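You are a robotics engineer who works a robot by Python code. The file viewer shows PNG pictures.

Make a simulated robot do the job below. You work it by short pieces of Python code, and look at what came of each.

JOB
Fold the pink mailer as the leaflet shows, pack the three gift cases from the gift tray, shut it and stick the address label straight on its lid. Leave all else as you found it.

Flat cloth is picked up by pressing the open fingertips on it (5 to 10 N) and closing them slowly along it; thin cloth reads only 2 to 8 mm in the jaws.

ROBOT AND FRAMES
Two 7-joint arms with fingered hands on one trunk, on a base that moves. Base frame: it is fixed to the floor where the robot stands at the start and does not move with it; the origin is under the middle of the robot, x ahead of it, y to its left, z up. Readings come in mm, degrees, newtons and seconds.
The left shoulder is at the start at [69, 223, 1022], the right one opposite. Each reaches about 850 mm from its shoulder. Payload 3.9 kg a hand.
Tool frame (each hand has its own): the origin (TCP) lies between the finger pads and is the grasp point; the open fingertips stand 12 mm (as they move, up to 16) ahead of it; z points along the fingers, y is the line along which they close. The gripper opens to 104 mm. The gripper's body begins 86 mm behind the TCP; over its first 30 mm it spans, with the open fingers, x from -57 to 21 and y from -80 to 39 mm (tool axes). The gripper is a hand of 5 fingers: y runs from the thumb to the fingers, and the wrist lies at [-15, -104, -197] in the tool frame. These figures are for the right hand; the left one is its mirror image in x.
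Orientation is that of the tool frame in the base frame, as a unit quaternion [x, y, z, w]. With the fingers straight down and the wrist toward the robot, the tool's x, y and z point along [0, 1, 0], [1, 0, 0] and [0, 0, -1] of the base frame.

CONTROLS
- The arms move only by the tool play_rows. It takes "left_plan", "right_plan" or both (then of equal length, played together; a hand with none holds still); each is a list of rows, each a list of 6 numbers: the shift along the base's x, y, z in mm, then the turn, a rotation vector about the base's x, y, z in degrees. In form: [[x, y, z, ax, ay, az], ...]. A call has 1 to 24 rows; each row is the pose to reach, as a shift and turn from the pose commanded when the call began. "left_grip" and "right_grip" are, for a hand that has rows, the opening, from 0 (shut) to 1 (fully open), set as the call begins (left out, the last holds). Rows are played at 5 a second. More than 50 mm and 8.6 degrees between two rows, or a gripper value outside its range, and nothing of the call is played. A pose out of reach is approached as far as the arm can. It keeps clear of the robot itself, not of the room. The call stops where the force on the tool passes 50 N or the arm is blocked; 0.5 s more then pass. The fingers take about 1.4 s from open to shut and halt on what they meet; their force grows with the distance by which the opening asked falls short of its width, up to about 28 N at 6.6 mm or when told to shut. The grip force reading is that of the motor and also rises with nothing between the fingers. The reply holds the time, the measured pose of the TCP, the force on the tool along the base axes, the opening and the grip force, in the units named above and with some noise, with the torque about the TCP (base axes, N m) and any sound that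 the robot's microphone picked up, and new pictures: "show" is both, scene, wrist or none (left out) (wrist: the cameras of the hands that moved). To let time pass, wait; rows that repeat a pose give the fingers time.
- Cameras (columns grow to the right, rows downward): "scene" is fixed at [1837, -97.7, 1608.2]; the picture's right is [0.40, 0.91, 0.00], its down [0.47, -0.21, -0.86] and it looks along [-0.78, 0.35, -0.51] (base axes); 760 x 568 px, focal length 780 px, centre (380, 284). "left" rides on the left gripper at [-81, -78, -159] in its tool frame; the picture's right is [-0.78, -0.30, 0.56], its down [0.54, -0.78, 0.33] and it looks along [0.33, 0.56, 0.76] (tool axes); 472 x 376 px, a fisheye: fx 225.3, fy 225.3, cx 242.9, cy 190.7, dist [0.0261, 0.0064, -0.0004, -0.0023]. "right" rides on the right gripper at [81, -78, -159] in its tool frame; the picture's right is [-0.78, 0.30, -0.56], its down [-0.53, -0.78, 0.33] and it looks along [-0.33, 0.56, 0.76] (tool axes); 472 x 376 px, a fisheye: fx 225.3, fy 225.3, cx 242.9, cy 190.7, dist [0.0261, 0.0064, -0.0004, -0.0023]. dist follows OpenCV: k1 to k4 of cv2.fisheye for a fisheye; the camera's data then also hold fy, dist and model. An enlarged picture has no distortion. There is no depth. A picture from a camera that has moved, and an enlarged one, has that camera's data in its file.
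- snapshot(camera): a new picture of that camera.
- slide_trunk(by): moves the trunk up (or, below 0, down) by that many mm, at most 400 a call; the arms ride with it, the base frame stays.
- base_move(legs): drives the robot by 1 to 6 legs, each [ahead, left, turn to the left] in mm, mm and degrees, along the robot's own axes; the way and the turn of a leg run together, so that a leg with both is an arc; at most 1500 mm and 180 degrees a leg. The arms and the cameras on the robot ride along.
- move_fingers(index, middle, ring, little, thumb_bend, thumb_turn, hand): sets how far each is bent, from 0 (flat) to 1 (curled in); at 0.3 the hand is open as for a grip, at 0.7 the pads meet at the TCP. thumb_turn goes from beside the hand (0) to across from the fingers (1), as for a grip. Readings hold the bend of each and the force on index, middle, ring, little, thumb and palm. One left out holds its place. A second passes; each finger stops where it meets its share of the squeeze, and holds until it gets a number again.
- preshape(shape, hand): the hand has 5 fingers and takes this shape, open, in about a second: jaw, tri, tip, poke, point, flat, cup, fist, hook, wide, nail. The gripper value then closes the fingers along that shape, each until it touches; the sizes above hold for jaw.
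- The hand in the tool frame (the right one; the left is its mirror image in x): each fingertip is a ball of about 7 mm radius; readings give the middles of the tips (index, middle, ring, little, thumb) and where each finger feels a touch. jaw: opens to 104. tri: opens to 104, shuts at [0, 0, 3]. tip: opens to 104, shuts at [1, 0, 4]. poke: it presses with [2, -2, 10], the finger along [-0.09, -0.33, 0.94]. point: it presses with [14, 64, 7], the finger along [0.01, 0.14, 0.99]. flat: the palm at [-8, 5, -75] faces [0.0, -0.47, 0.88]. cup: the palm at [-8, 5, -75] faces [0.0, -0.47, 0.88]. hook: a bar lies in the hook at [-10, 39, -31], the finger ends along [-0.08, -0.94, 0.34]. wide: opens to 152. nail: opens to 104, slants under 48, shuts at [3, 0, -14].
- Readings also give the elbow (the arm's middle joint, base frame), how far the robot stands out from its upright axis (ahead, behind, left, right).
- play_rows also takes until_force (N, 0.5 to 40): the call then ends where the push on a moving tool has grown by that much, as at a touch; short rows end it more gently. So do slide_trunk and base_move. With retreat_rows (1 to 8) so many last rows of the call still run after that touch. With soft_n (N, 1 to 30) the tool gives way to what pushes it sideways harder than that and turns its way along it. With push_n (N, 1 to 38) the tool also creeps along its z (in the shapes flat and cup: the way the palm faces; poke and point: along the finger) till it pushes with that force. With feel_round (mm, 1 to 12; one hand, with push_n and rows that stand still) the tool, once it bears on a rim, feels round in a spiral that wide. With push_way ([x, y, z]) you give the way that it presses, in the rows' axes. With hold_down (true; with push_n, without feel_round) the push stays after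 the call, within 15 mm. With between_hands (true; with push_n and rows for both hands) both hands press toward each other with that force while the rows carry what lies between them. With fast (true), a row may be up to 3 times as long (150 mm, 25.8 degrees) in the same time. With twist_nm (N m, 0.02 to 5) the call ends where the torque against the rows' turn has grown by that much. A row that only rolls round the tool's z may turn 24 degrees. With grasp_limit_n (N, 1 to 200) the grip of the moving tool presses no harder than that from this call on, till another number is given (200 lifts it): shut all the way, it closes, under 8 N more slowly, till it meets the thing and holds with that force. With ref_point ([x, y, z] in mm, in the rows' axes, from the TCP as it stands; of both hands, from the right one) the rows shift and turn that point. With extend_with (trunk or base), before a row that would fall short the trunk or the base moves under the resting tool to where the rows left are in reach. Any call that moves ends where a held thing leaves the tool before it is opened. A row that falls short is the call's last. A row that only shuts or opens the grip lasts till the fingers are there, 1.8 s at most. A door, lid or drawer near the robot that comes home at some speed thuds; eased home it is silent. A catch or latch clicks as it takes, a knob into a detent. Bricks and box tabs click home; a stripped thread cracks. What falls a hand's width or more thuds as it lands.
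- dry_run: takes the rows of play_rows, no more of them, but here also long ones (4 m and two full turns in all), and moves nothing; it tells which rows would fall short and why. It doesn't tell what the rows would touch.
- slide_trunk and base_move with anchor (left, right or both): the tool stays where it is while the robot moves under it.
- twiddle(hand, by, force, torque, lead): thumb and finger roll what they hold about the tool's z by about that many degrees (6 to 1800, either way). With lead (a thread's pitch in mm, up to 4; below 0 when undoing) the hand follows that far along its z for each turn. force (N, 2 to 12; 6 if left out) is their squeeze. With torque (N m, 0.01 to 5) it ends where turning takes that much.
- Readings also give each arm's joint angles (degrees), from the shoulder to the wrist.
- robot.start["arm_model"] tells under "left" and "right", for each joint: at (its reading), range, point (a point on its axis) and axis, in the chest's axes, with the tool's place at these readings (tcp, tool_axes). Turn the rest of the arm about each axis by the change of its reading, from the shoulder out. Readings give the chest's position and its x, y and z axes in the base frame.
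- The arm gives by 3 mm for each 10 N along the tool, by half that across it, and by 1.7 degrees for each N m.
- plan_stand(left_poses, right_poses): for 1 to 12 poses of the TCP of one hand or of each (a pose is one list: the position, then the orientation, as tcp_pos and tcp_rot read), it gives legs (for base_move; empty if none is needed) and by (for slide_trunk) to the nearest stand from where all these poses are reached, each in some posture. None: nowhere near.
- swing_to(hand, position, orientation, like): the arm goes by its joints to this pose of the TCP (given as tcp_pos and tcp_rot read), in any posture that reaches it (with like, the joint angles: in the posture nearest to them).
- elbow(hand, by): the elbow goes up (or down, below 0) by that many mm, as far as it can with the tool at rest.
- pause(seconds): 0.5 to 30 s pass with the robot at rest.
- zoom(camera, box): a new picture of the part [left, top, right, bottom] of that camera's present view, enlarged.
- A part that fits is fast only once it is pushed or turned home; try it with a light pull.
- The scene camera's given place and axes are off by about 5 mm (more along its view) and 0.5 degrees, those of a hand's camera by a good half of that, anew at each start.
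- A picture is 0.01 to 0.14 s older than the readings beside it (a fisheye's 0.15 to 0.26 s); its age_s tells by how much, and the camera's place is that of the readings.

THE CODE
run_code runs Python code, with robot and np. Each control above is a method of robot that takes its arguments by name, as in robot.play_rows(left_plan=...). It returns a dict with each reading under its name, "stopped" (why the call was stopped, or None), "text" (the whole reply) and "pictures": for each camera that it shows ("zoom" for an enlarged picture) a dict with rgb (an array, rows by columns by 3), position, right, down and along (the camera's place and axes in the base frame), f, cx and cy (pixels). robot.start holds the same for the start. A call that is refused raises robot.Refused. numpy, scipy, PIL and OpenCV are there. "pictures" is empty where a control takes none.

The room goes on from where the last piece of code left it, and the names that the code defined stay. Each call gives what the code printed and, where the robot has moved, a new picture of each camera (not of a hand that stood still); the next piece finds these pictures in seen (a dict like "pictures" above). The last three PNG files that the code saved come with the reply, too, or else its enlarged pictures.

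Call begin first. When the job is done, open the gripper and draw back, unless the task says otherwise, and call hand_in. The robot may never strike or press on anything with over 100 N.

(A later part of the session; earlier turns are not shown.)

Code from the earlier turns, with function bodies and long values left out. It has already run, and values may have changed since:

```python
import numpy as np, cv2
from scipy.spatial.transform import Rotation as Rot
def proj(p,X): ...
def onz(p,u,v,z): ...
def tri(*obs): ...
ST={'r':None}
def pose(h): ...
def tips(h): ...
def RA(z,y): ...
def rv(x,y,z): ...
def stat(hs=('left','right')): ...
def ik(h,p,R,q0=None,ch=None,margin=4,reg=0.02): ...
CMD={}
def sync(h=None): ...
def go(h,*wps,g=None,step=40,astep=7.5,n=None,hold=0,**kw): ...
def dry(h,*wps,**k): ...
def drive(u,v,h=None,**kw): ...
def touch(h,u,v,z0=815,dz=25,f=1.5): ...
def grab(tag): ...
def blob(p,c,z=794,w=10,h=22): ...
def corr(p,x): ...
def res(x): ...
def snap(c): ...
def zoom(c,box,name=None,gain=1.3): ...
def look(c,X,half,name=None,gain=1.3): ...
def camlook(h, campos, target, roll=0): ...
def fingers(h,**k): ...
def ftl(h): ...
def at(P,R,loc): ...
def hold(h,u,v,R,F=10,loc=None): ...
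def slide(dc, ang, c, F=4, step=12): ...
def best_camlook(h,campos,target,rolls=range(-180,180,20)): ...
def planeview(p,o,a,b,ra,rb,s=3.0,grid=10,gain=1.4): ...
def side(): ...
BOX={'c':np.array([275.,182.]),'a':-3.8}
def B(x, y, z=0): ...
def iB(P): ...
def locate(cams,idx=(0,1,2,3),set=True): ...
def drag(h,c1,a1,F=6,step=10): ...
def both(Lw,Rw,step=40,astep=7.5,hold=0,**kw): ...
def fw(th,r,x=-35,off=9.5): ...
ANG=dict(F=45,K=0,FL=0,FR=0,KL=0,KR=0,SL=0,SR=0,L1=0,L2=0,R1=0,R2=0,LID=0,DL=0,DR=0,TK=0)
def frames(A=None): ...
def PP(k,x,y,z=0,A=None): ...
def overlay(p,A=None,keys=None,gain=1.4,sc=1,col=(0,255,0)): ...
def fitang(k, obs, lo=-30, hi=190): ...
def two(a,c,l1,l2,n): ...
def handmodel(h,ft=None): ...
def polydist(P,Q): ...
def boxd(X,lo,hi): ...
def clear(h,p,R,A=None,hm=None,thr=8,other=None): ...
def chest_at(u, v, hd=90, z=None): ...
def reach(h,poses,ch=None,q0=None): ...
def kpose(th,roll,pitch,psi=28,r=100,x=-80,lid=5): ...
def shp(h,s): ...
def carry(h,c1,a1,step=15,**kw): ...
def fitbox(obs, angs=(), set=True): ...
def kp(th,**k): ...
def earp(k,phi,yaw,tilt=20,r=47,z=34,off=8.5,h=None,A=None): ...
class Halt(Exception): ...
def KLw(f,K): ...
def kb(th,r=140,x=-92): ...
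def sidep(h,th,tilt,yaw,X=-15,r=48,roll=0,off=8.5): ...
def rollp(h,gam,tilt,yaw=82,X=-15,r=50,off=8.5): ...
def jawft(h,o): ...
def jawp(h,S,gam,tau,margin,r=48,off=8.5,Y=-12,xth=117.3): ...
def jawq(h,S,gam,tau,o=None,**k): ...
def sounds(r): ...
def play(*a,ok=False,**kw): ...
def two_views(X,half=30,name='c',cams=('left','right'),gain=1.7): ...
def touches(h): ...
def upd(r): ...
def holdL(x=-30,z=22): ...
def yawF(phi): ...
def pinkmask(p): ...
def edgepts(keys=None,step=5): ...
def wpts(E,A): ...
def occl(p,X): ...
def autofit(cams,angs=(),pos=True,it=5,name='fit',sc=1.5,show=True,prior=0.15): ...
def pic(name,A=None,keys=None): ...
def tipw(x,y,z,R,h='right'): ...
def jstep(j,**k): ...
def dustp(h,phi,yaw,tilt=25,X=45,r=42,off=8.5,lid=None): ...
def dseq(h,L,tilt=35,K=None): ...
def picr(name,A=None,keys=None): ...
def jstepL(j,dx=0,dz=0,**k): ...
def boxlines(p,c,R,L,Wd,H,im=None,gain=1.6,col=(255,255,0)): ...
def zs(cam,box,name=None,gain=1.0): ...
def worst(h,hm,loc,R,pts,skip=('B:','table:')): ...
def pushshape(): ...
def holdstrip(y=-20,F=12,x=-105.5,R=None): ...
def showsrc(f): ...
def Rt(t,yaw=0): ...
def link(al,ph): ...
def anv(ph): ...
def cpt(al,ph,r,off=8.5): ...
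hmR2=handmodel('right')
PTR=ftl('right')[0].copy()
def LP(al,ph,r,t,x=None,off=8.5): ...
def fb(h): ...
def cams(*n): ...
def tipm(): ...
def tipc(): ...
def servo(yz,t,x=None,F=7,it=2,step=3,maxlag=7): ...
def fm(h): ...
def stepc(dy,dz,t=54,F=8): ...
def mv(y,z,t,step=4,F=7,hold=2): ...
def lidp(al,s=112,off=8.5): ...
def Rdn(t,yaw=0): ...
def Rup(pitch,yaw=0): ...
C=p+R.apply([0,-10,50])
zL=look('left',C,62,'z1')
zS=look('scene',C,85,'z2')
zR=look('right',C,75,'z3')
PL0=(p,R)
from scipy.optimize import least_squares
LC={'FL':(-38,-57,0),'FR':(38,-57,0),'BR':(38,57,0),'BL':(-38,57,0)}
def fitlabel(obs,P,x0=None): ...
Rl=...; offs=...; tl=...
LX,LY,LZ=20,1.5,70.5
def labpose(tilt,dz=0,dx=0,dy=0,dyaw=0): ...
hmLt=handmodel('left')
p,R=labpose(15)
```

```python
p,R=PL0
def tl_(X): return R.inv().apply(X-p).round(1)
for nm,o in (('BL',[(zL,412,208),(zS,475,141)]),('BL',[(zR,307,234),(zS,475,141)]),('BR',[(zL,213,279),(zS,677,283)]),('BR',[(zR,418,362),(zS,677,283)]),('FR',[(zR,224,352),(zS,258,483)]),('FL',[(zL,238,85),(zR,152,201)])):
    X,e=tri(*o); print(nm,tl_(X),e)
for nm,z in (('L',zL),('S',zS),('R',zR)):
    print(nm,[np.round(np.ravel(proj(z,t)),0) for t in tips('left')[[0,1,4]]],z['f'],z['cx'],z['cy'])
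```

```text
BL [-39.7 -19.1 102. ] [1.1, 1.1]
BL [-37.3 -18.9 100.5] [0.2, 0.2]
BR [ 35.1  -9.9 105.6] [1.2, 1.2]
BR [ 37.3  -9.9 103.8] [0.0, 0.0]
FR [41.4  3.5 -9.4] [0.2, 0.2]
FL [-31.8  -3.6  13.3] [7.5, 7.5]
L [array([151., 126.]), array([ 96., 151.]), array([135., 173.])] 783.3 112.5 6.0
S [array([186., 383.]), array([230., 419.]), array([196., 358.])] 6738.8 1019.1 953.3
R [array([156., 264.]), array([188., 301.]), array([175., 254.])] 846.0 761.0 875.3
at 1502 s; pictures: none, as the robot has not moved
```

```python
tl,Rl,offs=fitlabel([(zL,{'FL':(238,85),'BL':(412,208),'BR':(213,279)},0.5),(zS,{'FR':(258,483),'BR':(677,283),'BL':(475,141)},0.1),(zR,{'BL':(307,234),'BR':(418,362),'FR':(224,352)},0.15)],PL0)
print(tl.round(1),offs.round(1)); np.set_printoptions(precision=3); print(Rl.as_matrix()); np.set_printoptions(precision=1)
print({k:(tl+Rl.apply(v)).round(1) for k,v in LC.items()})
print('pinch in label',Rl.inv().apply(np.array([0,-2,3.])-tl))
for tilt in (12,14,16,18):
    p,R=labpose(tilt); print(tilt,iB(p).round(1),clear('left',p,R,hm=hmLt,thr=15))
p,R=labpose(15)
Rr=Rt(5,70); pr,_=at(B(LX,44,81),Rr,PTR)
print(clear('right',pr,Rr,hm=hmR2,thr=15,other=(hmLt,p,R)))
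for ub,vb in ((404,-380),(330,-400),(330,-440),(400,-440)):
    print('  ',ub,vb,ik('right',pr,Rr,ch=chest_at(ub,vb))[:2],ik('left',p,R,ch=chest_at(ub,vb))[:2])
```

```text
res [-0.7  0.1  0.4 -0.3  0.5 -0.1 -0.4  0.7 -0.4  0.5  0.2 -0.3  0.4 -0.3 -1.2  0.9  0.3  0.3 -0.3  0.7  0.1 -1.1 -0.5  0.3]
[-1.  -7.5 50.6] [ -0.7   1.4 -12.2   9.2  -3.7   2.1]
[[ 0.992 -0.024  0.124]
 [ 0.12  -0.124 -0.985]
 [ 0.039  0.992 -0.12 ]]
{'FL': array([-37.3,  -5. ,  -7.4]), 'FR': array([38. ,  4.1, -4.4]), 'BR': array([ 35.3, -10. , 108.6]), 'BL': array([-40.1, -19.1, 105.7])}
pinch in label [ -0.2 -48.    0.4]
12 [ 19.9 -47.6  91.8] {'F:mid': -3, 'F:idx': -1, 'F:idxD': 3, 'F:midD': 2, 'LID:mid': 1, 'LID:idx': 3, 'LID:idxD': 4, 'LID:midD': 3, 'TK:mid': 1, 'TK:idx': 3, 'TK:idxD': 5, 'TK:midD': 3}
14 [ 19.9 -46.7  95.5] {'F:mid': 1, 'F:idx': 4, 'F:idxD': 6, 'F:midD': 5, 'LID:mid': 5, 'LID:idx': 7, 'LID:idxD': 8, 'LID:midD': 7, 'TK:mid': 5, 'TK:idx': 7, 'TK:idxD': 9, 'TK:midD': 7}
16 [ 19.9 -45.8  99.2] {'F:mid': 5, 'F:idx': 8, 'F:idxD': 10, 'F:midD': 9, 'LID:mid': 10, 'LID:idx': 11, 'LID:idxD': 12, 'LID:midD': 11, 'TK:mid': 10, 'TK:idx': 12, 'TK:idxD': 13, 'TK:midD': 11}
18 [ 19.9 -44.7 102.8] {'F:mid': 10, 'F:idx': 12, 'F:idxD': 14, 'F:midD': 13, 'LID:mid': 14, 'LID:midD': 15, 'TK:mid': 14}
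{'LID:idxD': 4}
   404 -380 (array([ 63.8,   5.9, -44. ,  59.1,  74.7, -78.7, -53.6]), np.float64(0.0255297425805967)) (array([  58.8,   19.6,  -70.6,  116.5,   28.4, -107.5,  -83.5]), np.float64(0.004906301989744847))
   330 -400 (array([ 64.1,  11.4, -39.4,  56.2,  77.1, -83.2, -61.3]), np.float64(0.027316452067090227)) (array([  60.9,    6.6,  -71.8,  102.7,   25.9, -106.9,  -84. ]), np.float64(0.004274961287530211))
   330 -440 (array([ 71.6,   3.5, -33.8,  34.2,  72.5, -83.4, -73.1]), np.float64(0.05748166347329343)) (array([  63.5,    6.1,  -70.9,   94.9,   27.5, -101.4,  -87.7]), np.float64(0.0035968471184686323))
   400 -440 (array([ 75.4,  -6.1, -32.1,  23.8,  68.2, -78.6, -73.5]), np.float64(0.10051382977051508)) (array([ 62.7,  18. , -69.6, 104.4,  30.6, -99.9, -89.2]), np.float64(0.0033201229076152837))
at 1502 s; pictures: none, as the robot has not moved
```

```python
drive(404,-402)
sync()
p,R=labpose(15,dz=35)
print(reach('left',[CMD['left'],labpose(8,dz=70),(p,R),labpose(15)]))
go('left',labpose(8,dz=70),step=20,astep=4,until_force=6)
go('left',(p,R),step=10,astep=3,until_force=5,hold=2)
robot.pause(seconds=0.6)
PL1=pose('left')
zL=look('left',B(10,0,85),125,'z1')
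zS=look('scene',B(10,0,70),140,'z2')
zR=look('right',B(10,0,75),135,'z3')
```

```text
base [ 408.  -404.1   90. ] None [644.0, 386.0, 491.0, 563.0]
   [67, 39, -71, 104, 24, -71, -114] 0.0 0.0 elbow [ -10. -137. 1038.]
   [64, 18, -69, 116, 27, -111, -86] 0.0 0.0 elbow [ 99. -98. 999.]
   [62, 19, -66, 113, 32, -109, -87] 0.0 0.0 elbow [  97. -102.  992.]
   [59, 20, -69, 112, 29, -104, -87] 0.0 0.0 elbow [  92. -113.  977.]
[array([  67.2,   39.5,  -71. ,  104. ,   24. ,  -70.8, -114. ]), array([  63.9,   18.3,  -69.4,  116.4,   27. , -110.7,  -85.8]), array([  62.1,   18.6,  -66.4,  113.1,   32.5, -108.5,  -87.4]), array([  59.1,   19.5,  -69.1,  111.6,   29. , -104.2,  -86.9])]
L p [336.8  83.9 949.3] z [-0.27, 0.93, -0.25] y [0.19, -0.2, -0.96] F [-0.5  0.3 -0.3] open 0.1 ff [6.2, 4.6, 0.0, 0.0, 10.8, 0.0] q [65, 18, -70, 117, 28, -111, -84]
   left joints allow a turn about the tool's z of: [110.0, -130.0]
L p [337.1  85.6 925.8] z [-0.26, 0.89, -0.37] y [0.23, -0.32, -0.92] F [ 0.7 -0.2 -0.6] open 0.1 ff [6.0, 4.6, 0.0, 0.1, 10.7, 0.1] q [66, 20, -71, 114, 36, -107, -83]
   left joints allow a turn about the tool's z of: [130.0, -130.0]
at 1514 s; pictures: scene, right, left, z1.png, z2.png, z3.png
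```

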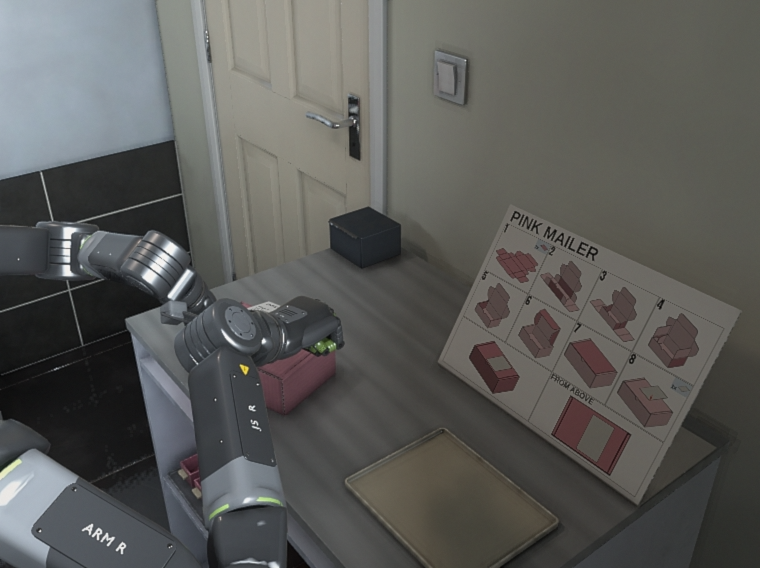

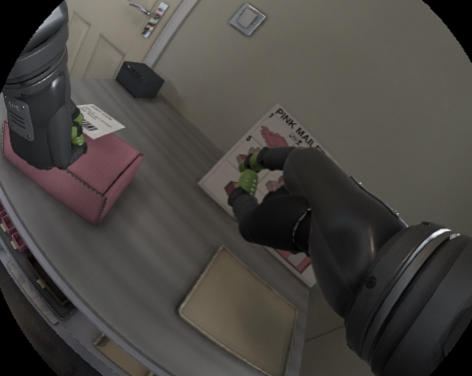

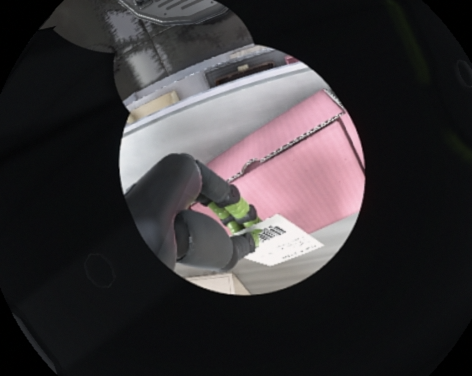

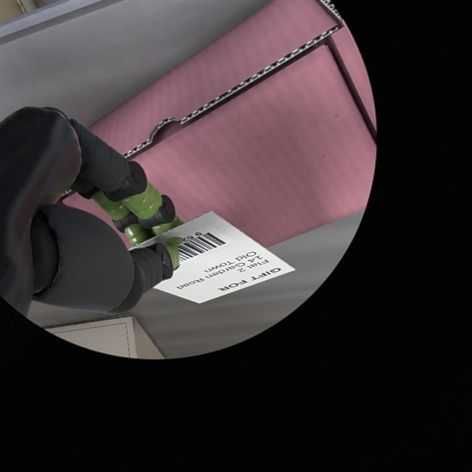

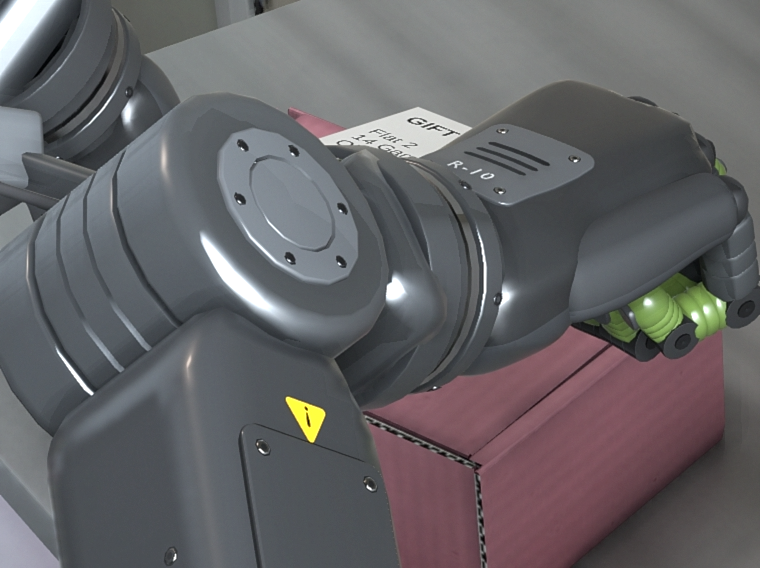

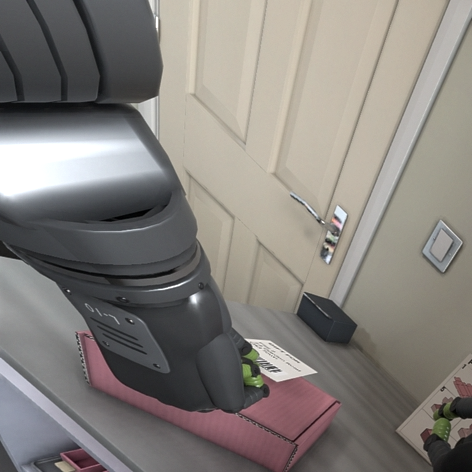

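```python
r=upd(robot.elbow(hand='left',by=130)); stat(('left',))
print(r.get('left_elbow'))
dry('right',(np.array([720,40,900.]),Rt(45,-10)))
go('right',(np.array([720,40,900.]),Rt(45,-10)),until_force=6)
robot.pause(seconds=0.6)
PL1=pose('left')
zL=look('left',B(0,0,85),105,'z1')
zS=look('scene',B(0,0,60),140,'z2')
zR=look('right',B(10,0,70),120,'z3')
```

```text
L p [337.1  85.5 925.8] z [-0.26, 0.89, -0.37] y [0.23, -0.32, -0.92] F [-0.4 -0.6 -0.2] open 0.1 ff [6.2, 4.7, 0.0, 0.0, 10.8, 0.1] q [93, 22, -99, 114, 55, -88, -64]
[589.1, -82.0, 1141.6]
every row is in reach
R p [718.9  39.3 900. ] z [-0.1, 0.7, -0.71] y [-0.1, 0.7, 0.7] F [-0.2 -0.3 -0.6] open 0.1 ff [0.0, 0.0, 0.0, 0.0, 0.1, 0.0] q [-8, 83, -27, 130, -47, -41, 117]
   right joints allow a turn about the tool's z of: [110.0, -40.0]
at 1524 s; pictures: scene, right, z1.png, z2.png, z3.png
```

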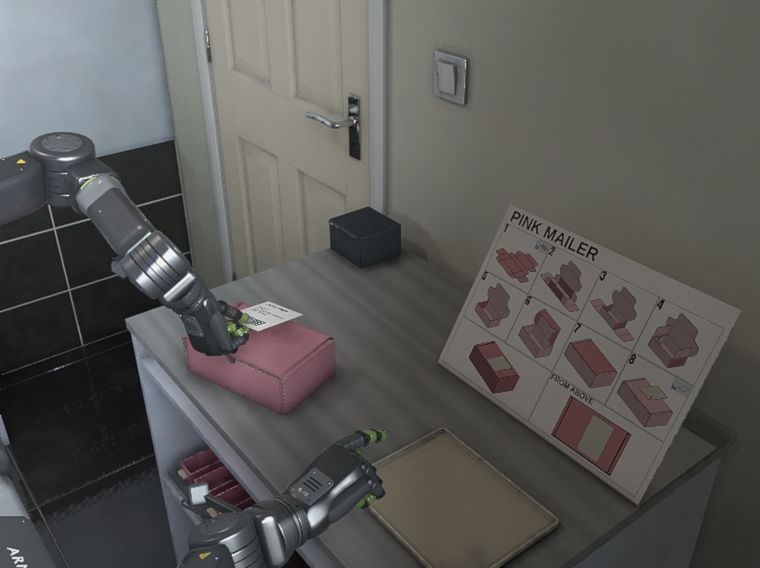

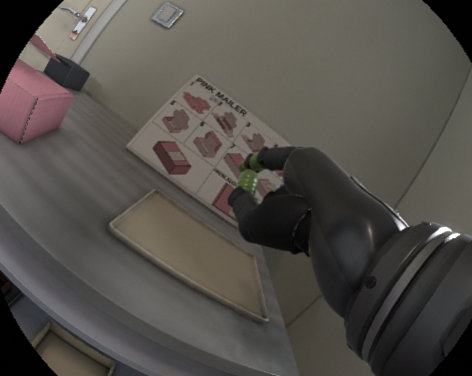

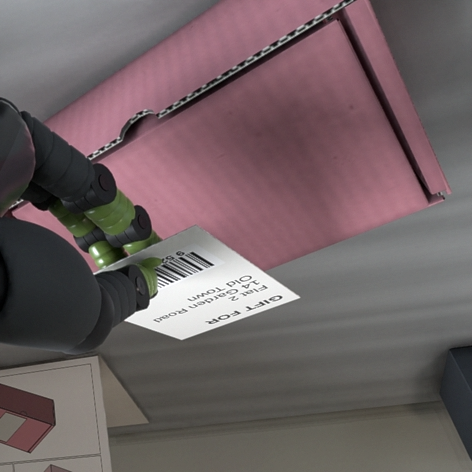

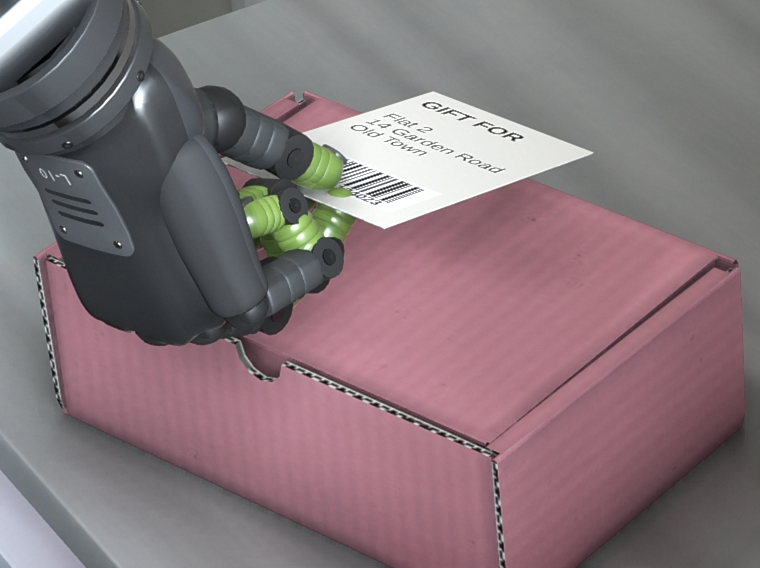

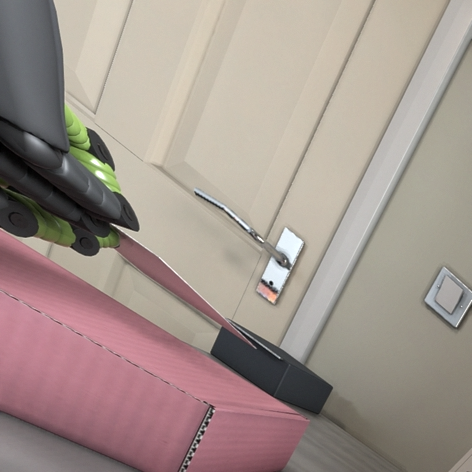

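```python
p,R=PL1
LW={k:p+R.apply(tl+Rl.apply(v)) for k,v in LC.items()}
print({k:iB(v).round(1) for k,v in LW.items()})
print('L pred',{k:np.ravel(proj(zL,v)).round(0) for k,v in LW.items()},'seen FL(197,224) BL(301,296) BR(184,340)')
print('S pred',{k:np.ravel(proj(zS,v)).round(0) for k,v in LW.items()},'seen FR(386,228) BR(594,153) BL(433,91)')
dS=np.mean([np.array(uv)-np.ravel(proj(zS,LW[k])) for k,uv in {'FR':(386,228),'BR':(594,153),'BL':(433,91)}.items()],0); print('dS',dS)
for nm,uv,z in (('oFR',(497,462),70),('oBR',(740,266),70),('oFL',(35,258),70),('oBL',(291,94),70),('bFL',(63,410),0),('bBR',(745,424),0),('lidFR',(487,447),68),('lidBR',(718,257),71),('lidBL',(307,93),71),('notchL',(238,340),70),('notchR',(285,364),70)):
    print('S',nm,iB(onz(zS,*(np.array(uv)-dS),791.5+z)).round(1))
for nm,uv,z in (('lidFL',(337,21),68),('lidBL',(430,203),71),('oBL',(452,190),70),('notchL',(158,114),70),('notchR',(122,137),70),('back',(265,271),71),('wall',(340,5),70),('wall',(90,158),70)):
    print('L',nm,iB(onz(zL,*uv,791.5+z)).round(1))
print('tri lidBL',iB(tri((zL,430,203),(zS,307-dS[0],93-dS[1]))[0]),'notchL',iB(tri((zL,158,114),(zS,238-dS[0],340-dS[1]))[0]),'oBL',iB(tri((zL,452,190),(zS,291-dS[0],94-dS[1]))[0]))
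```

```text
{'FL': array([-18.2, -51.7, 137.4]), 'FR': array([ 57.8, -51.6, 137.3]), 'BR': array([ 57.6,  58.6, 108.1]), 'BL': array([-18.4,  58.5, 108.2])}
L pred {'FL': array([196., 226.]), 'FR': array([ 49., 296.]), 'BR': array([182., 341.]), 'BL': array([301., 299.])} seen FL(197,224) BL(301,296) BR(184,340)
S pred {'FL': array([221., 157.]), 'FR': array([388., 225.]), 'BR': array([599., 149.]), 'BL': array([438.,  87.])} seen FR(386,228) BR(594,153) BL(433,91)
dS [-4.   3.5]
S oFR [110.8 -63.6  70. ]
S oBR [109.9  73.5  70. ]
S oFL [-106.6  -63.8   70. ]
S oBL [-106.2   71.3   70. ]
S bFL [-106.9  -61.9    0. ]
S bBR [110.5  72.    0. ]
S lidFR [100.9 -57.2  68. ]
S lidBR [100.8  72.6  71. ]
S lidBL [-100.3   74.1   71. ]
S notchL [ -9.8 -60.4  70. ]
S notchR [ 13.7 -61.8  70. ]
L lidFL [-95.5 -55.3  68. ]
L lidBL [-96.5  71.3  71. ]
L oBL [-108.4   69.3   70. ]
L notchL [-11.5 -63.1  70. ]
L notchR [ 10.5 -62.7  70. ]
L back [ 1.9 73.5 71. ]
L wall [-98.7 -62.1  70. ]
L wall [ 31.9 -62.   70. ]
tri lidBL [-96.5  69.8  73.4] notchL [-10.5 -61.   68.9] oBL [-109.    73.7   67.2]
at 1524 s; pictures: none, as the robot has not moved
```

```python
BOX['c']=B(1,4.7)[:2]; BOX['a']=18.5
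Rb=rv(0,0,BOX['a']); ex=Rb.apply([1,0,0]); ey=Rb.apply([0,1,0])
Rr=Rt(10,65)
wps=[(np.array([600,80,990.]),Rt(25,10)),at(B(130,70,170),Rt(15,50),PTR),at(B(LX+5,48,135),Rr,PTR)]
dry('right',*wps)
pl,Rl_h=labpose(15)
for w in wps+[at(B(LX,44,81),Rr,PTR)]:
    print(clear('right',*w,hm=hmR2,thr=30,other=(hmLt,pl,Rl_h)))
go('left',labpose(15,dz=10),step=4,until_force=4,hold=2)
p,R=pose('left'); print({k:iB(p+R.apply(tl+Rl.apply(v))).round(1) for k,v in LC.items()})
zS=look('scene',B(0,0,60),140,'z2')
```

```text
every row is in reach
{}
{}
{}
{'K:ring': 30, 'K:idx': 26, 'K:idxD': 17, 'SR:th': 28, 'R1:mid': 29, 'R1:midD': 30, 'R1:th': 28, 'R2:mid': 29, 'R2:midD': 30, 'R2:th': 28, 'LID:mid': 26, 'LID:ring': 29, 'LID:idx': 20, 'LID:thD': 25, 'LID:th': 28, 'LID:idxD': 4, 'DR:mid': 29}
L p [337.5  91.6 899.9] z [-0.26, 0.89, -0.37] y [0.23, -0.32, -0.92] F [ 0.1  0.1 -0.1] open 0.1 ff [6.1, 4.6, 0.0, 0.1, 10.7, 0.0] q [91, 22, -102, 112, 52, -85, -64]
   left joints allow a turn about the tool's z of: [120.0, -230.0]
{'FL': array([-17.2, -50.2, 111.1]), 'FR': array([ 58.8, -50.4, 111. ]), 'BR': array([59.1, 59.8, 81.8]), 'BL': array([-16.9,  60. ,  81.9])}
at 1526 s; pictures: scene, left, z2.png
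```

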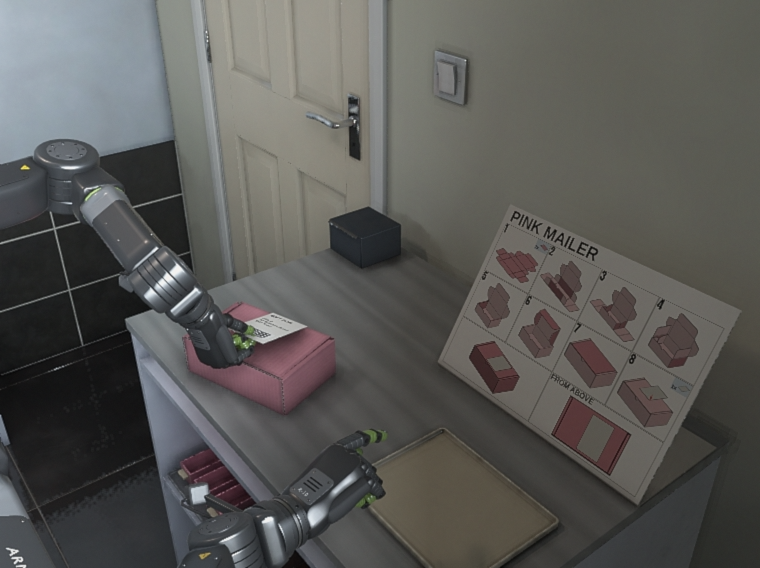

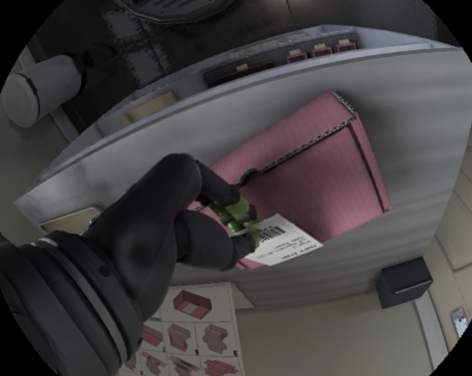

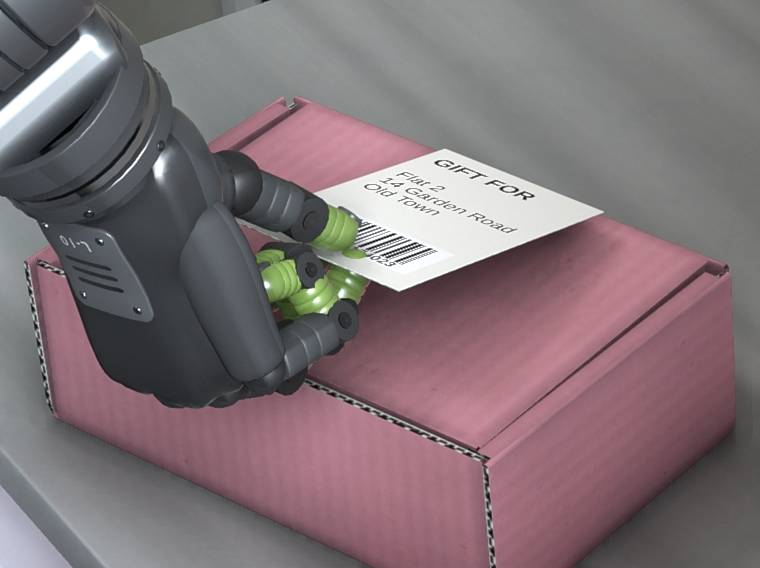

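```python
go('right',*wps,step=25,until_force=5)
robot.pause(seconds=0.6)
zR=look('right',B(25,15,80),85,'z1')
zL=look('left',B(15,30,80),65,'z2')
print(iB(tips('right')[0]))
```

```text
R p [376.4 187.4 917.2] z [-0.17, 0.02, -0.99] y [-0.98, 0.11, 0.17] F [ 0.3 -0.6  0. ] open 0.1 ff [0.0, 0.0, 0.0, 0.0, 0.0, 0.0] q [75, 12, -61, 57, 95, -67, -50]
   right joints allow a turn about the tool's z of: [170.0, -30.0]
[ 27.   47.2 135.9]
at 1546 s; pictures: scene, right, z1.png, z2.png
```

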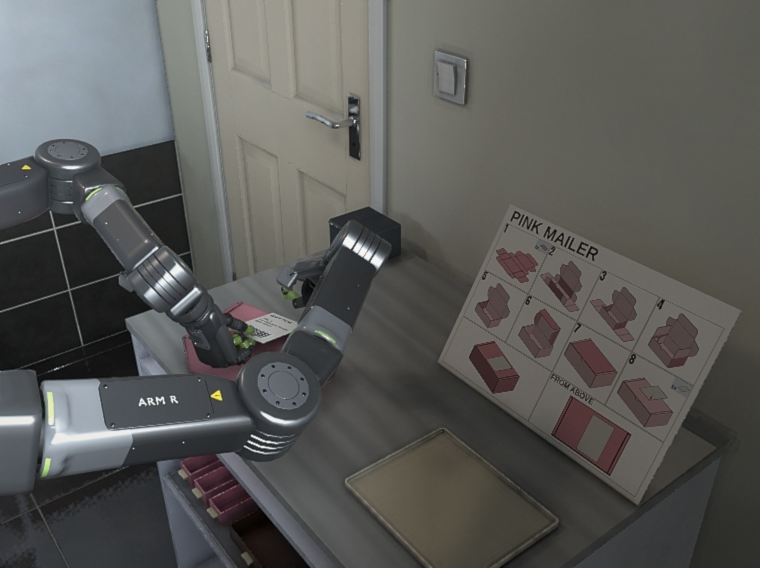

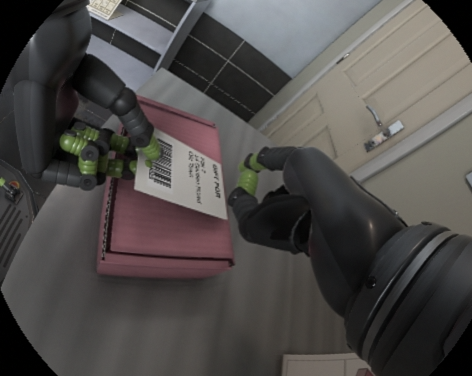

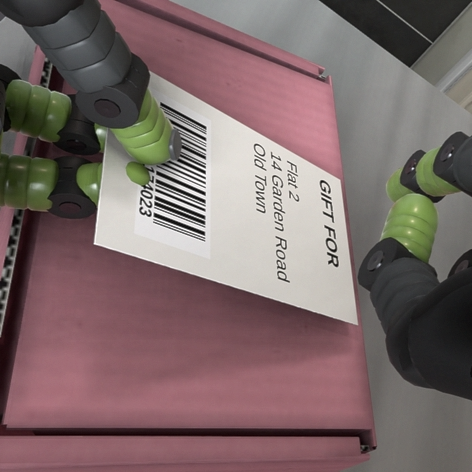

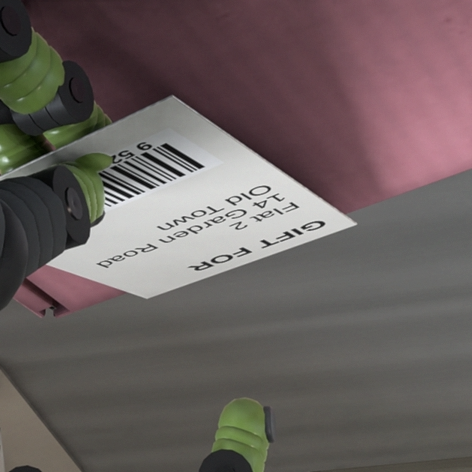

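```python
print('BR',[iB(tri((zR,357,325),(zL,147,298))[0]).round(1),tri((zR,357,325),(zL,147,298))[1]],'BL',[iB(tri((zR,338,179),(zL,357,224))[0]).round(1),tri((zR,338,179),(zL,357,224))[1]])
print('lidBR',iB(tri((zR,366,440),(zL,53,317))[0]).round(1),tri((zR,366,440),(zL,53,317))[1])
for nm,uv,z in (('BR',(357,325),82),('BL',(338,179),82),('FR',(94,244),111),('lidBL',(331,80),71),('lidBR',(372,436),71),('lidFR',(5,425),68),('wall',(3,300),70),('wall',(20,215),70)):
    print('R',nm,iB(onz(zR,*uv,791.5+z)).round(1))
for nm,uv,z in (('BR',(147,298),82),('BL',(357,224),82),('back',(470,168),71),('back',(348,213),71),('back',(120,295),71),('back',(58,316),71)):
    print('L',nm,iB(onz(zL,*uv,791.5+z)).round(1))
```

```text
BR [array([58. , 57.2, 81.2]), [0.3, 0.3]] BL [array([-17.5,  56.5,  81.9]), [0.5, 0.5]]
lidBR [103.   62.4  71.3] [0.7, 0.7]
R BR [58.5 56.4 82. ]
R BL [-16.9  55.9  82. ]
R FR [ 58.2 -52.2 111. ]
R lidBL [-97.2  67.8  71. ]
R lidBR [101.7  65.1  71. ]
R lidFR [ 97.3 -61.9  68. ]
R wall [ 59.7 -68.   70. ]
R wall [ 28.5 -67.6  70. ]
L BR [57.3 56.5 82. ]
L BL [-17.5  57.3  82. ]
L back [-52.   66.5  71. ]
L back [-13.3  66.6  71. ]
L back [74.1 65.6 71. ]
L back [101.6  64.5  71. ]
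at 1546 s; pictures: none, as the robot has not moved
```

```python
go('left',labpose(15,dz=5,dy=2,dyaw=-0.5),step=2,until_force=4,hold=2)
go('left',labpose(15,dz=-0.5,dy=2,dyaw=-0.5),step=1.5,until_force=3.5,hold=3)
p,R=pose('left'); print({k:iB(p+R.apply(tl+Rl.apply(v))).round(1) for k,v in LC.items()})
go('right',at(B(LX,47,96),Rr,PTR),step=6,until_force=4,hold=2)
print(iB(tips('right')[0]))
zR=look('right',B(25,5,80),85,'z1')
zL=look('left',B(15,30,75),65,'z2')
```

```text
L p [335.4  92.7 896.1] z [-0.26, 0.89, -0.37] y [0.23, -0.31, -0.92] F [-0.6  0.  -0.7] open 0.1 ff [6.3, 4.5, 0.1, 0.0, 10.8, 0.0] q [90, 22, -102, 111, 51, -85, -64]
   left joints allow a turn about the tool's z of: [120.0, -230.0]
L p [333.8  91.1 890.2] z [-0.26, 0.89, -0.37] y [0.23, -0.31, -0.92] F [0.6 0.5 0.1] open 0.1 ff [6.3, 4.4, 0.0, 0.0, 10.7, 0.0] q [90, 22, -102, 112, 50, -84, -64]
   left joints allow a turn about the tool's z of: [120.0, -230.0]
{'FL': array([-20.8, -49.6, 101.4]), 'FR': array([ 55.2, -49.5, 101.3]), 'BR': array([55. , 60.7, 72.1]), 'BL': array([-21. ,  60.6,  72.1])}
R p [368.2 181.9 875.9] z [-0.17, 0.02, -0.99] y [-0.98, 0.11, 0.17] F [ 0.1 -0.  -0.1] open 0.1 ff [0.0, 0.0, 0.1, 0.0, 0.0, 0.1] q [71, 11, -61, 56, 94, -65, -53]
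   right joints allow a turn about the tool's z of: [170.0, -30.0]
[17.5 44.6 94.6]
at 1551 s; pictures: scene, right, left, z1.png, z2.png
```

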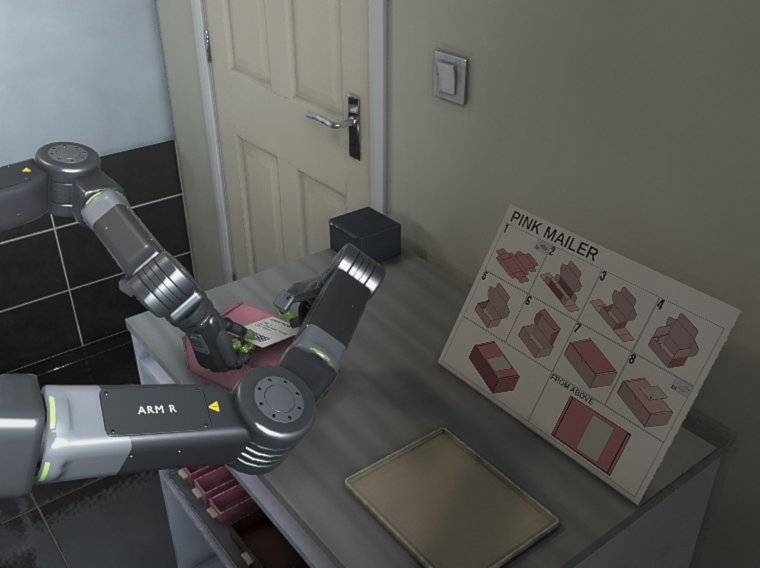

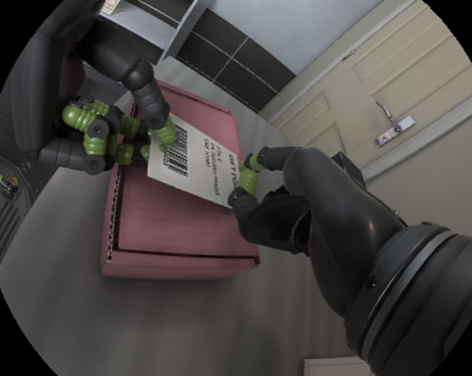

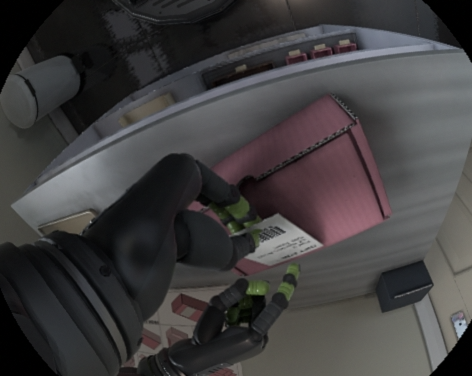

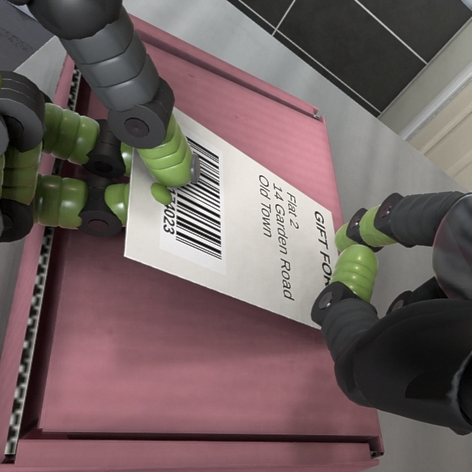

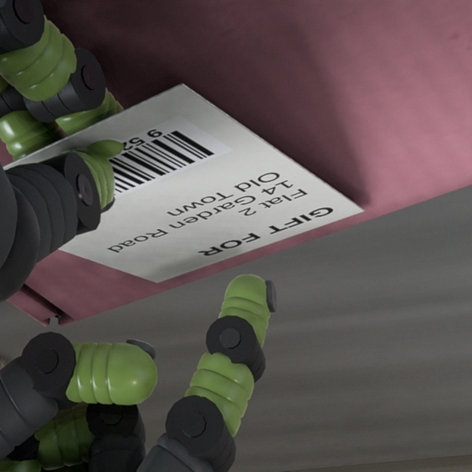

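```python
go('left',labpose(15,dz=0,dx=2.5,dy=2.3,dyaw=-0.5),step=1.5,until_force=3.5,hold=3,quiet=True)
p,R=pose('left'); print({k:iB(p+R.apply(tl+Rl.apply(v))).round(1) for k,v in LC.items()})
go('left',labpose(15,dz=-2,dx=2,dy=2.3,dyaw=-0.5),step=1,until_force=3.5,hold=3,quiet=True)
p,R=pose('left'); print({k:iB(p+R.apply(tl+Rl.apply(v))).round(1) for k,v in LC.items()},fm('left'))
zL=look('left',B(15,30,75),65,'z0')
go('right',at(B(LX+1,50,84),Rr,PTR),step=2,until_force=3.5,hold=2,quiet=True)
print(iB(tips('right')[0]),fm('right'))
go('right',CMD['right'],hold=8,push_n=3,push_way=[0,0,-1],hold_down=True)
print(iB(tips('right')[0]),fm('right'),fm('left'))
zR=look('right',B(25,5,80),85,'z1')
zL=look('left',B(15,30,75),65,'z2')
```

```text
{'FL': array([-18. , -47.4, 102.4]), 'FR': array([ 58. , -47.3, 102.3]), 'BR': array([57.9, 62.9, 73.1]), 'BL': array([-18.1,  62.8,  73.1])}
{'FL': array([-18.3, -49.2,  98.8]), 'FR': array([ 57.7, -49.1,  98.7]), 'BR': array([57.6, 61.1, 69.5]), 'BL': array([-18.4,  61. ,  69.5])} [ 0.2 -0.3  0. ]
[20.8 51.2 83.6] [-0.6 -0.1 -0.1]
R p [369.3 188.  857.6] z [-0.17, 0.02, -0.98] y [-0.98, 0.11, 0.18] F [-0.6 -0.1  1.5] open 96.0 ff [2.1, 0.0, 0.0, 0.1, 0.0, 0.0] q [70, 10, -60, 52, 94, -64, -56]
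   right joints allow a turn about the tool's z of: [160.0, -20.0]
[19.7 50.4 78.3] [0.1 0.2 0.9] [ 0.1  0.  -0.3]
at 1558 s; pictures: scene, right, z0.png, z1.png, z2.png
```

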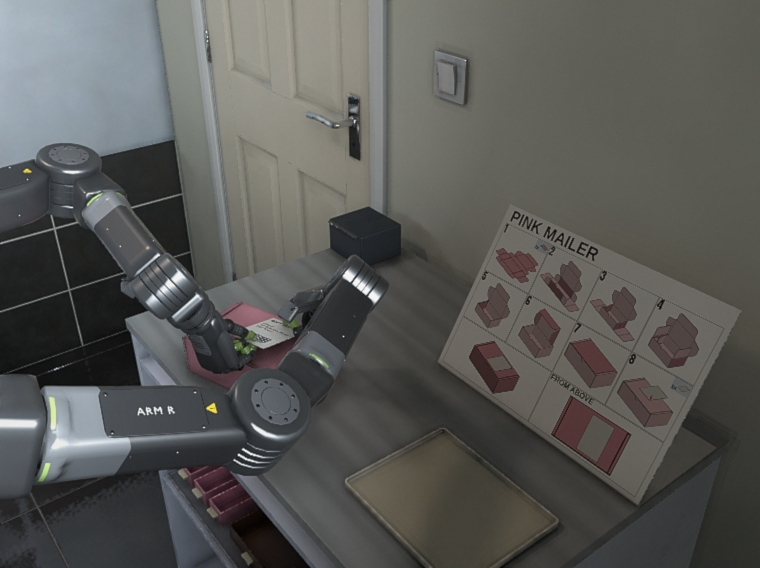

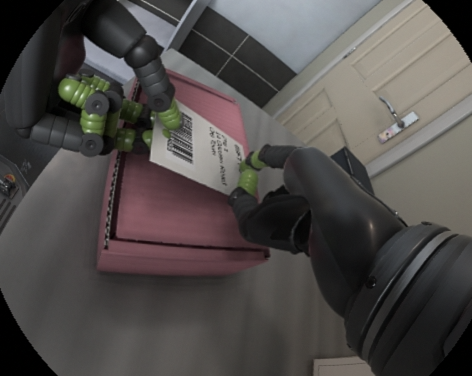

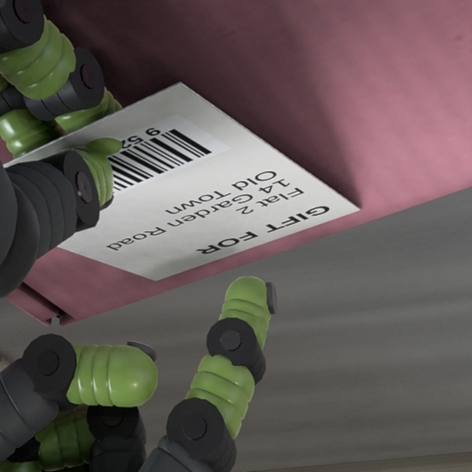

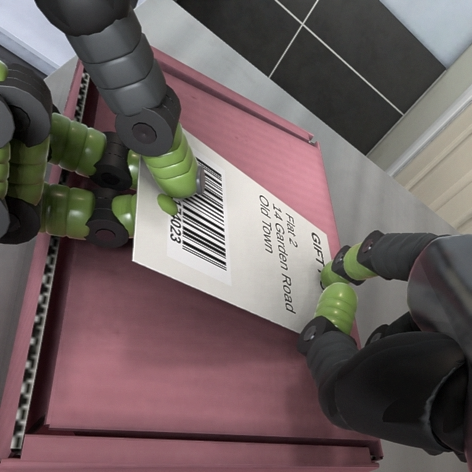

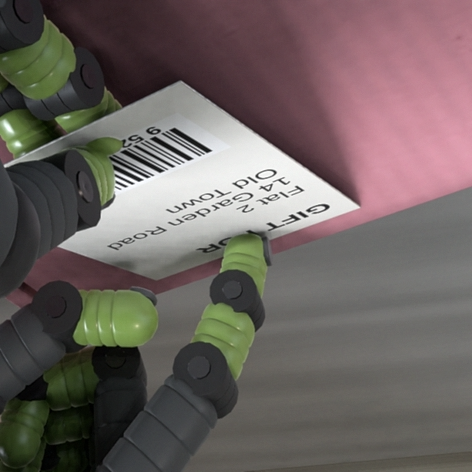

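```python
b=ST['r']['left_bend']; print(b)
r=fingers('left',thumb_bend=float(b[4])-0.15)
print(ST['r']['left_bend'],ftl('left'),ST['r']['left_finger forces'])
go('right',CMD['right'],hold=5,push_n=3.5,push_way=[0,0,-1],hold_down=True,quiet=True)
print(fm('right'),iB(tips('right')[0]))
look('right',B(25,5,80),85,'z0')
p,R=CMD['left']
for d,dz in ((5,1),(10,1.5),(14,1.5)):
    go('left',(p-d*ey+[0,0,dz],R),step=1.5,until_force=4,hold=2,quiet=True); print(d,fm('left').round(1),fm('right').round(1))
look('right',B(25,5,80),85,'z1')
look('left',B(15,10,75),75,'z2')
```

```text
[0.71, 0.71, 1.0, 1.0, 0.7, 1.0]
[0.7, 0.7, 1.0, 1.0, 0.58, 1.0] [[ -9.1   2.2   4.4]
 [  8.4   4.9   4. ]
 [ 25.1  -3.8 -64.6]
 [ 35.6  -4.2 -71. ]
 [  0.8 -26.    2. ]] [0.3, 0.0, 0.0, 0.0, 0.0, 0.1]
[-0.8  0.3  3.6] [19.7 50.8 77.3]
5 [ 0.  -0.  -0.1] [-1.  -0.2  4.3]
10 [-0.1  0.1 -0.4] [0.1 0.5 3.4]
14 [ 0.1 -0.4 -0. ] [-0.3  0.8  3.2]
at 1566 s; pictures: scene, right, left, z0.png, z1.png, z2.png
```

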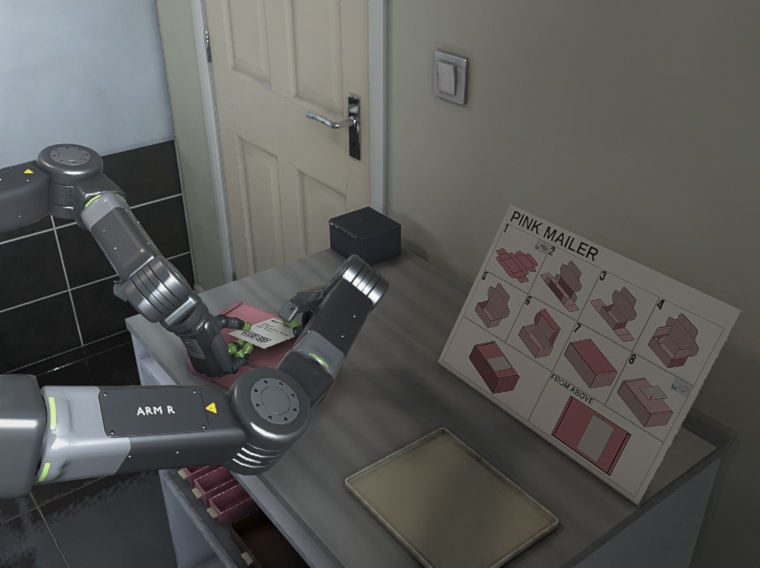

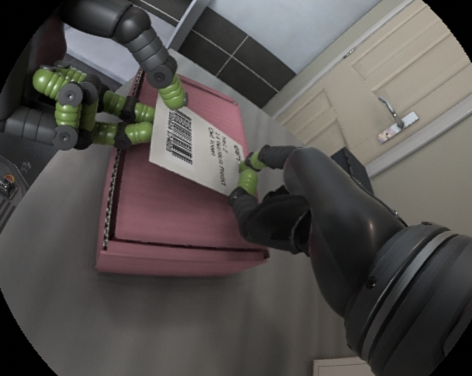

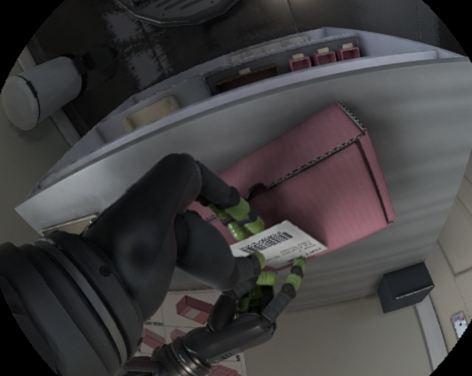

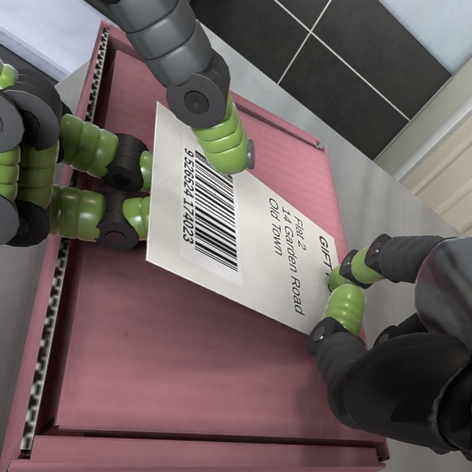

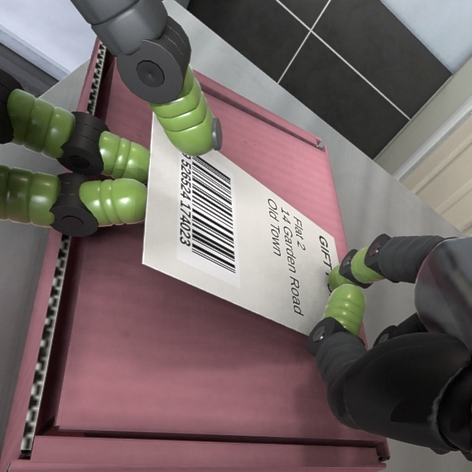

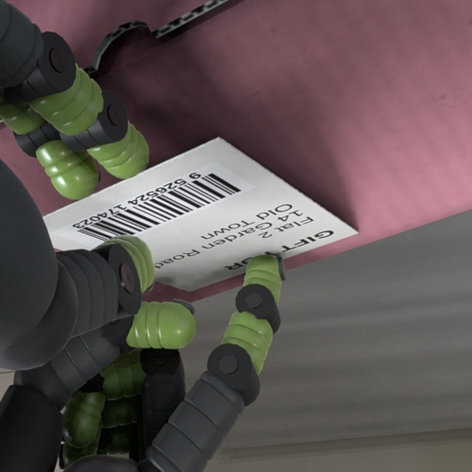

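```python
for d,dz in ((18,1.5),(23,1.5),(30,2),(45,6)):
    go('left',(p-d*ey+[0,0,dz],R),step=1.5 if d<40 else 4,until_force=4,hold=2,quiet=True); print(d,fm('left').round(1),fm('right').round(1),iB(tips('right')[0]).round(1))
robot.pause(seconds=0.6)
zR=look('right',B(25,5,75),85,'z1')
zL=look('left',B(10,5,70),95,'z2')
```

```text
18 [-0.1 -0.  -0.6] [-0.4  0.2  3.1] [18.6 49.1 76.3]
23 [0.2 0.1 0.3] [ 0.6 -0.8  1.7] [21.3 49.  75.5]
30 [-0.4  0.3 -0.2] [ 1.3 -0.5  2.5] [20.  51.3 74.2]
45 [ 0.3 -0.2  0. ] [ 0.7 -0.3  3.5] [19.5 51.2 74.4]
at 1573 s; pictures: scene, right, left, z1.png, z2.png
```

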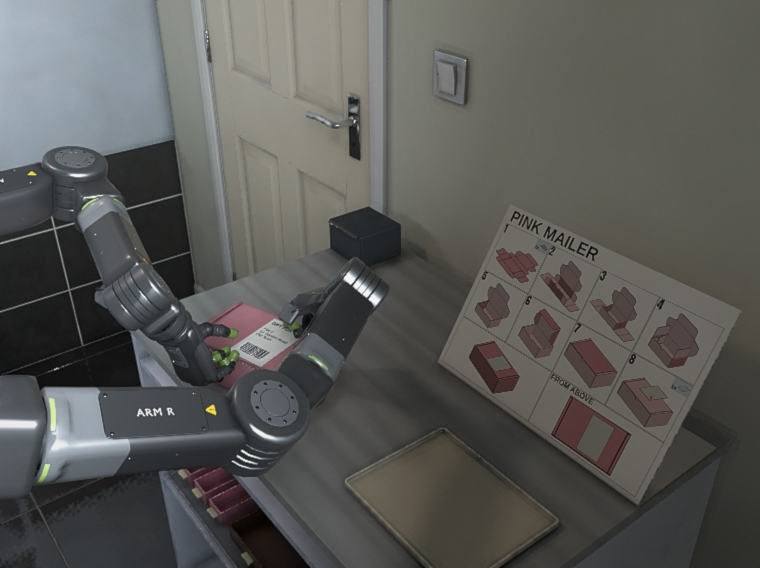

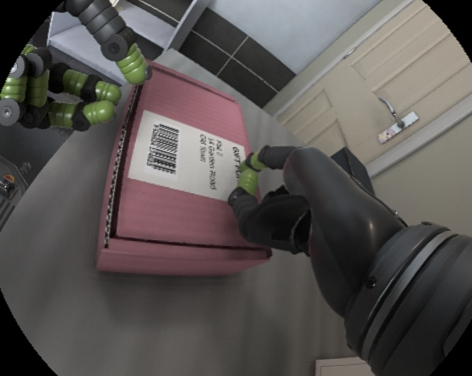

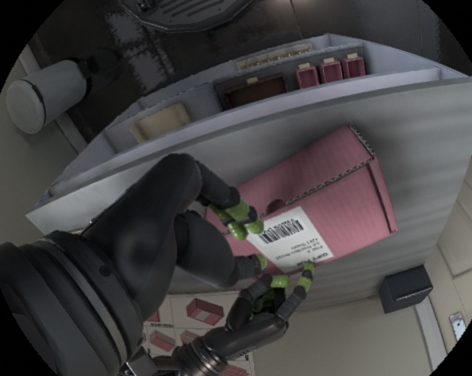

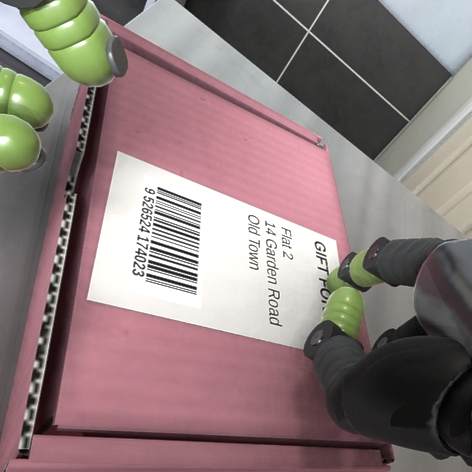

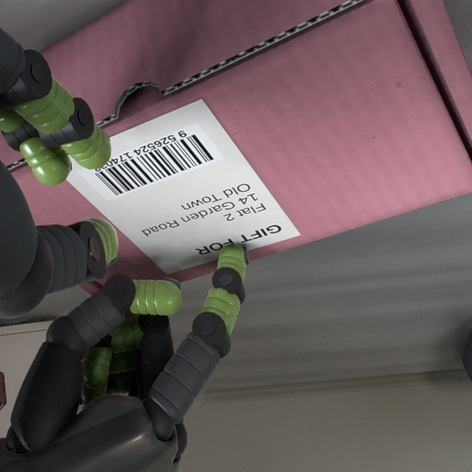

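```python
def onlid(z,uv):
    X=onz(z,*uv,791.5+69)
    for i in range(2):
        y=iB(X)[1]; X=onz(z,*uv,791.5+70.8-(66.5-y)*0.04)
    return iB(X).round(1)
for nm,uv in (('FL',(118,151)),('FR',(87,300)),('BL',(335,229)),('rightedge',(304,350)),('lidFL',(107,66)),('lidFR',(56,428)),('lidBL',(327,147)),('lidBR',(383,450))):
    print('R',nm,onlid(zR,uv))
for nm,uv in (('FL',(202,99)),('BL',(301,234)),('BR',(166,273)),('frontedge',(104,131)),('back',(470,186)),('back',(250,262)),('back',(85,288))):
    print('L',nm,onlid(zL,uv))
```

```text
R FL [-18.7 -54.8  65.9]
R FR [ 56.4 -58.7  65.8]
R BL [-19.5  57.   70.4]
R rightedge [61.6 25.  69.1]
R lidFL [-71.9 -63.4  65.6]
R lidFR [ 99.9 -62.   65.7]
R lidBL [-92.3  64.6  70.7]
R lidBR [104.3  58.8  70.5]
L FL [-21.8 -51.3  66.1]
L BL [-16.7  58.8  70.5]
L BR [58.5 54.1 70.3]
L frontedge [ 21.3 -58.6  65.8]
L back [-92.6  64.1  70.7]
L back [15.5 68.6 70.9]
L back [106.2  43.   69.9]
at 1573 s; pictures: none, as the robot has not moved
```

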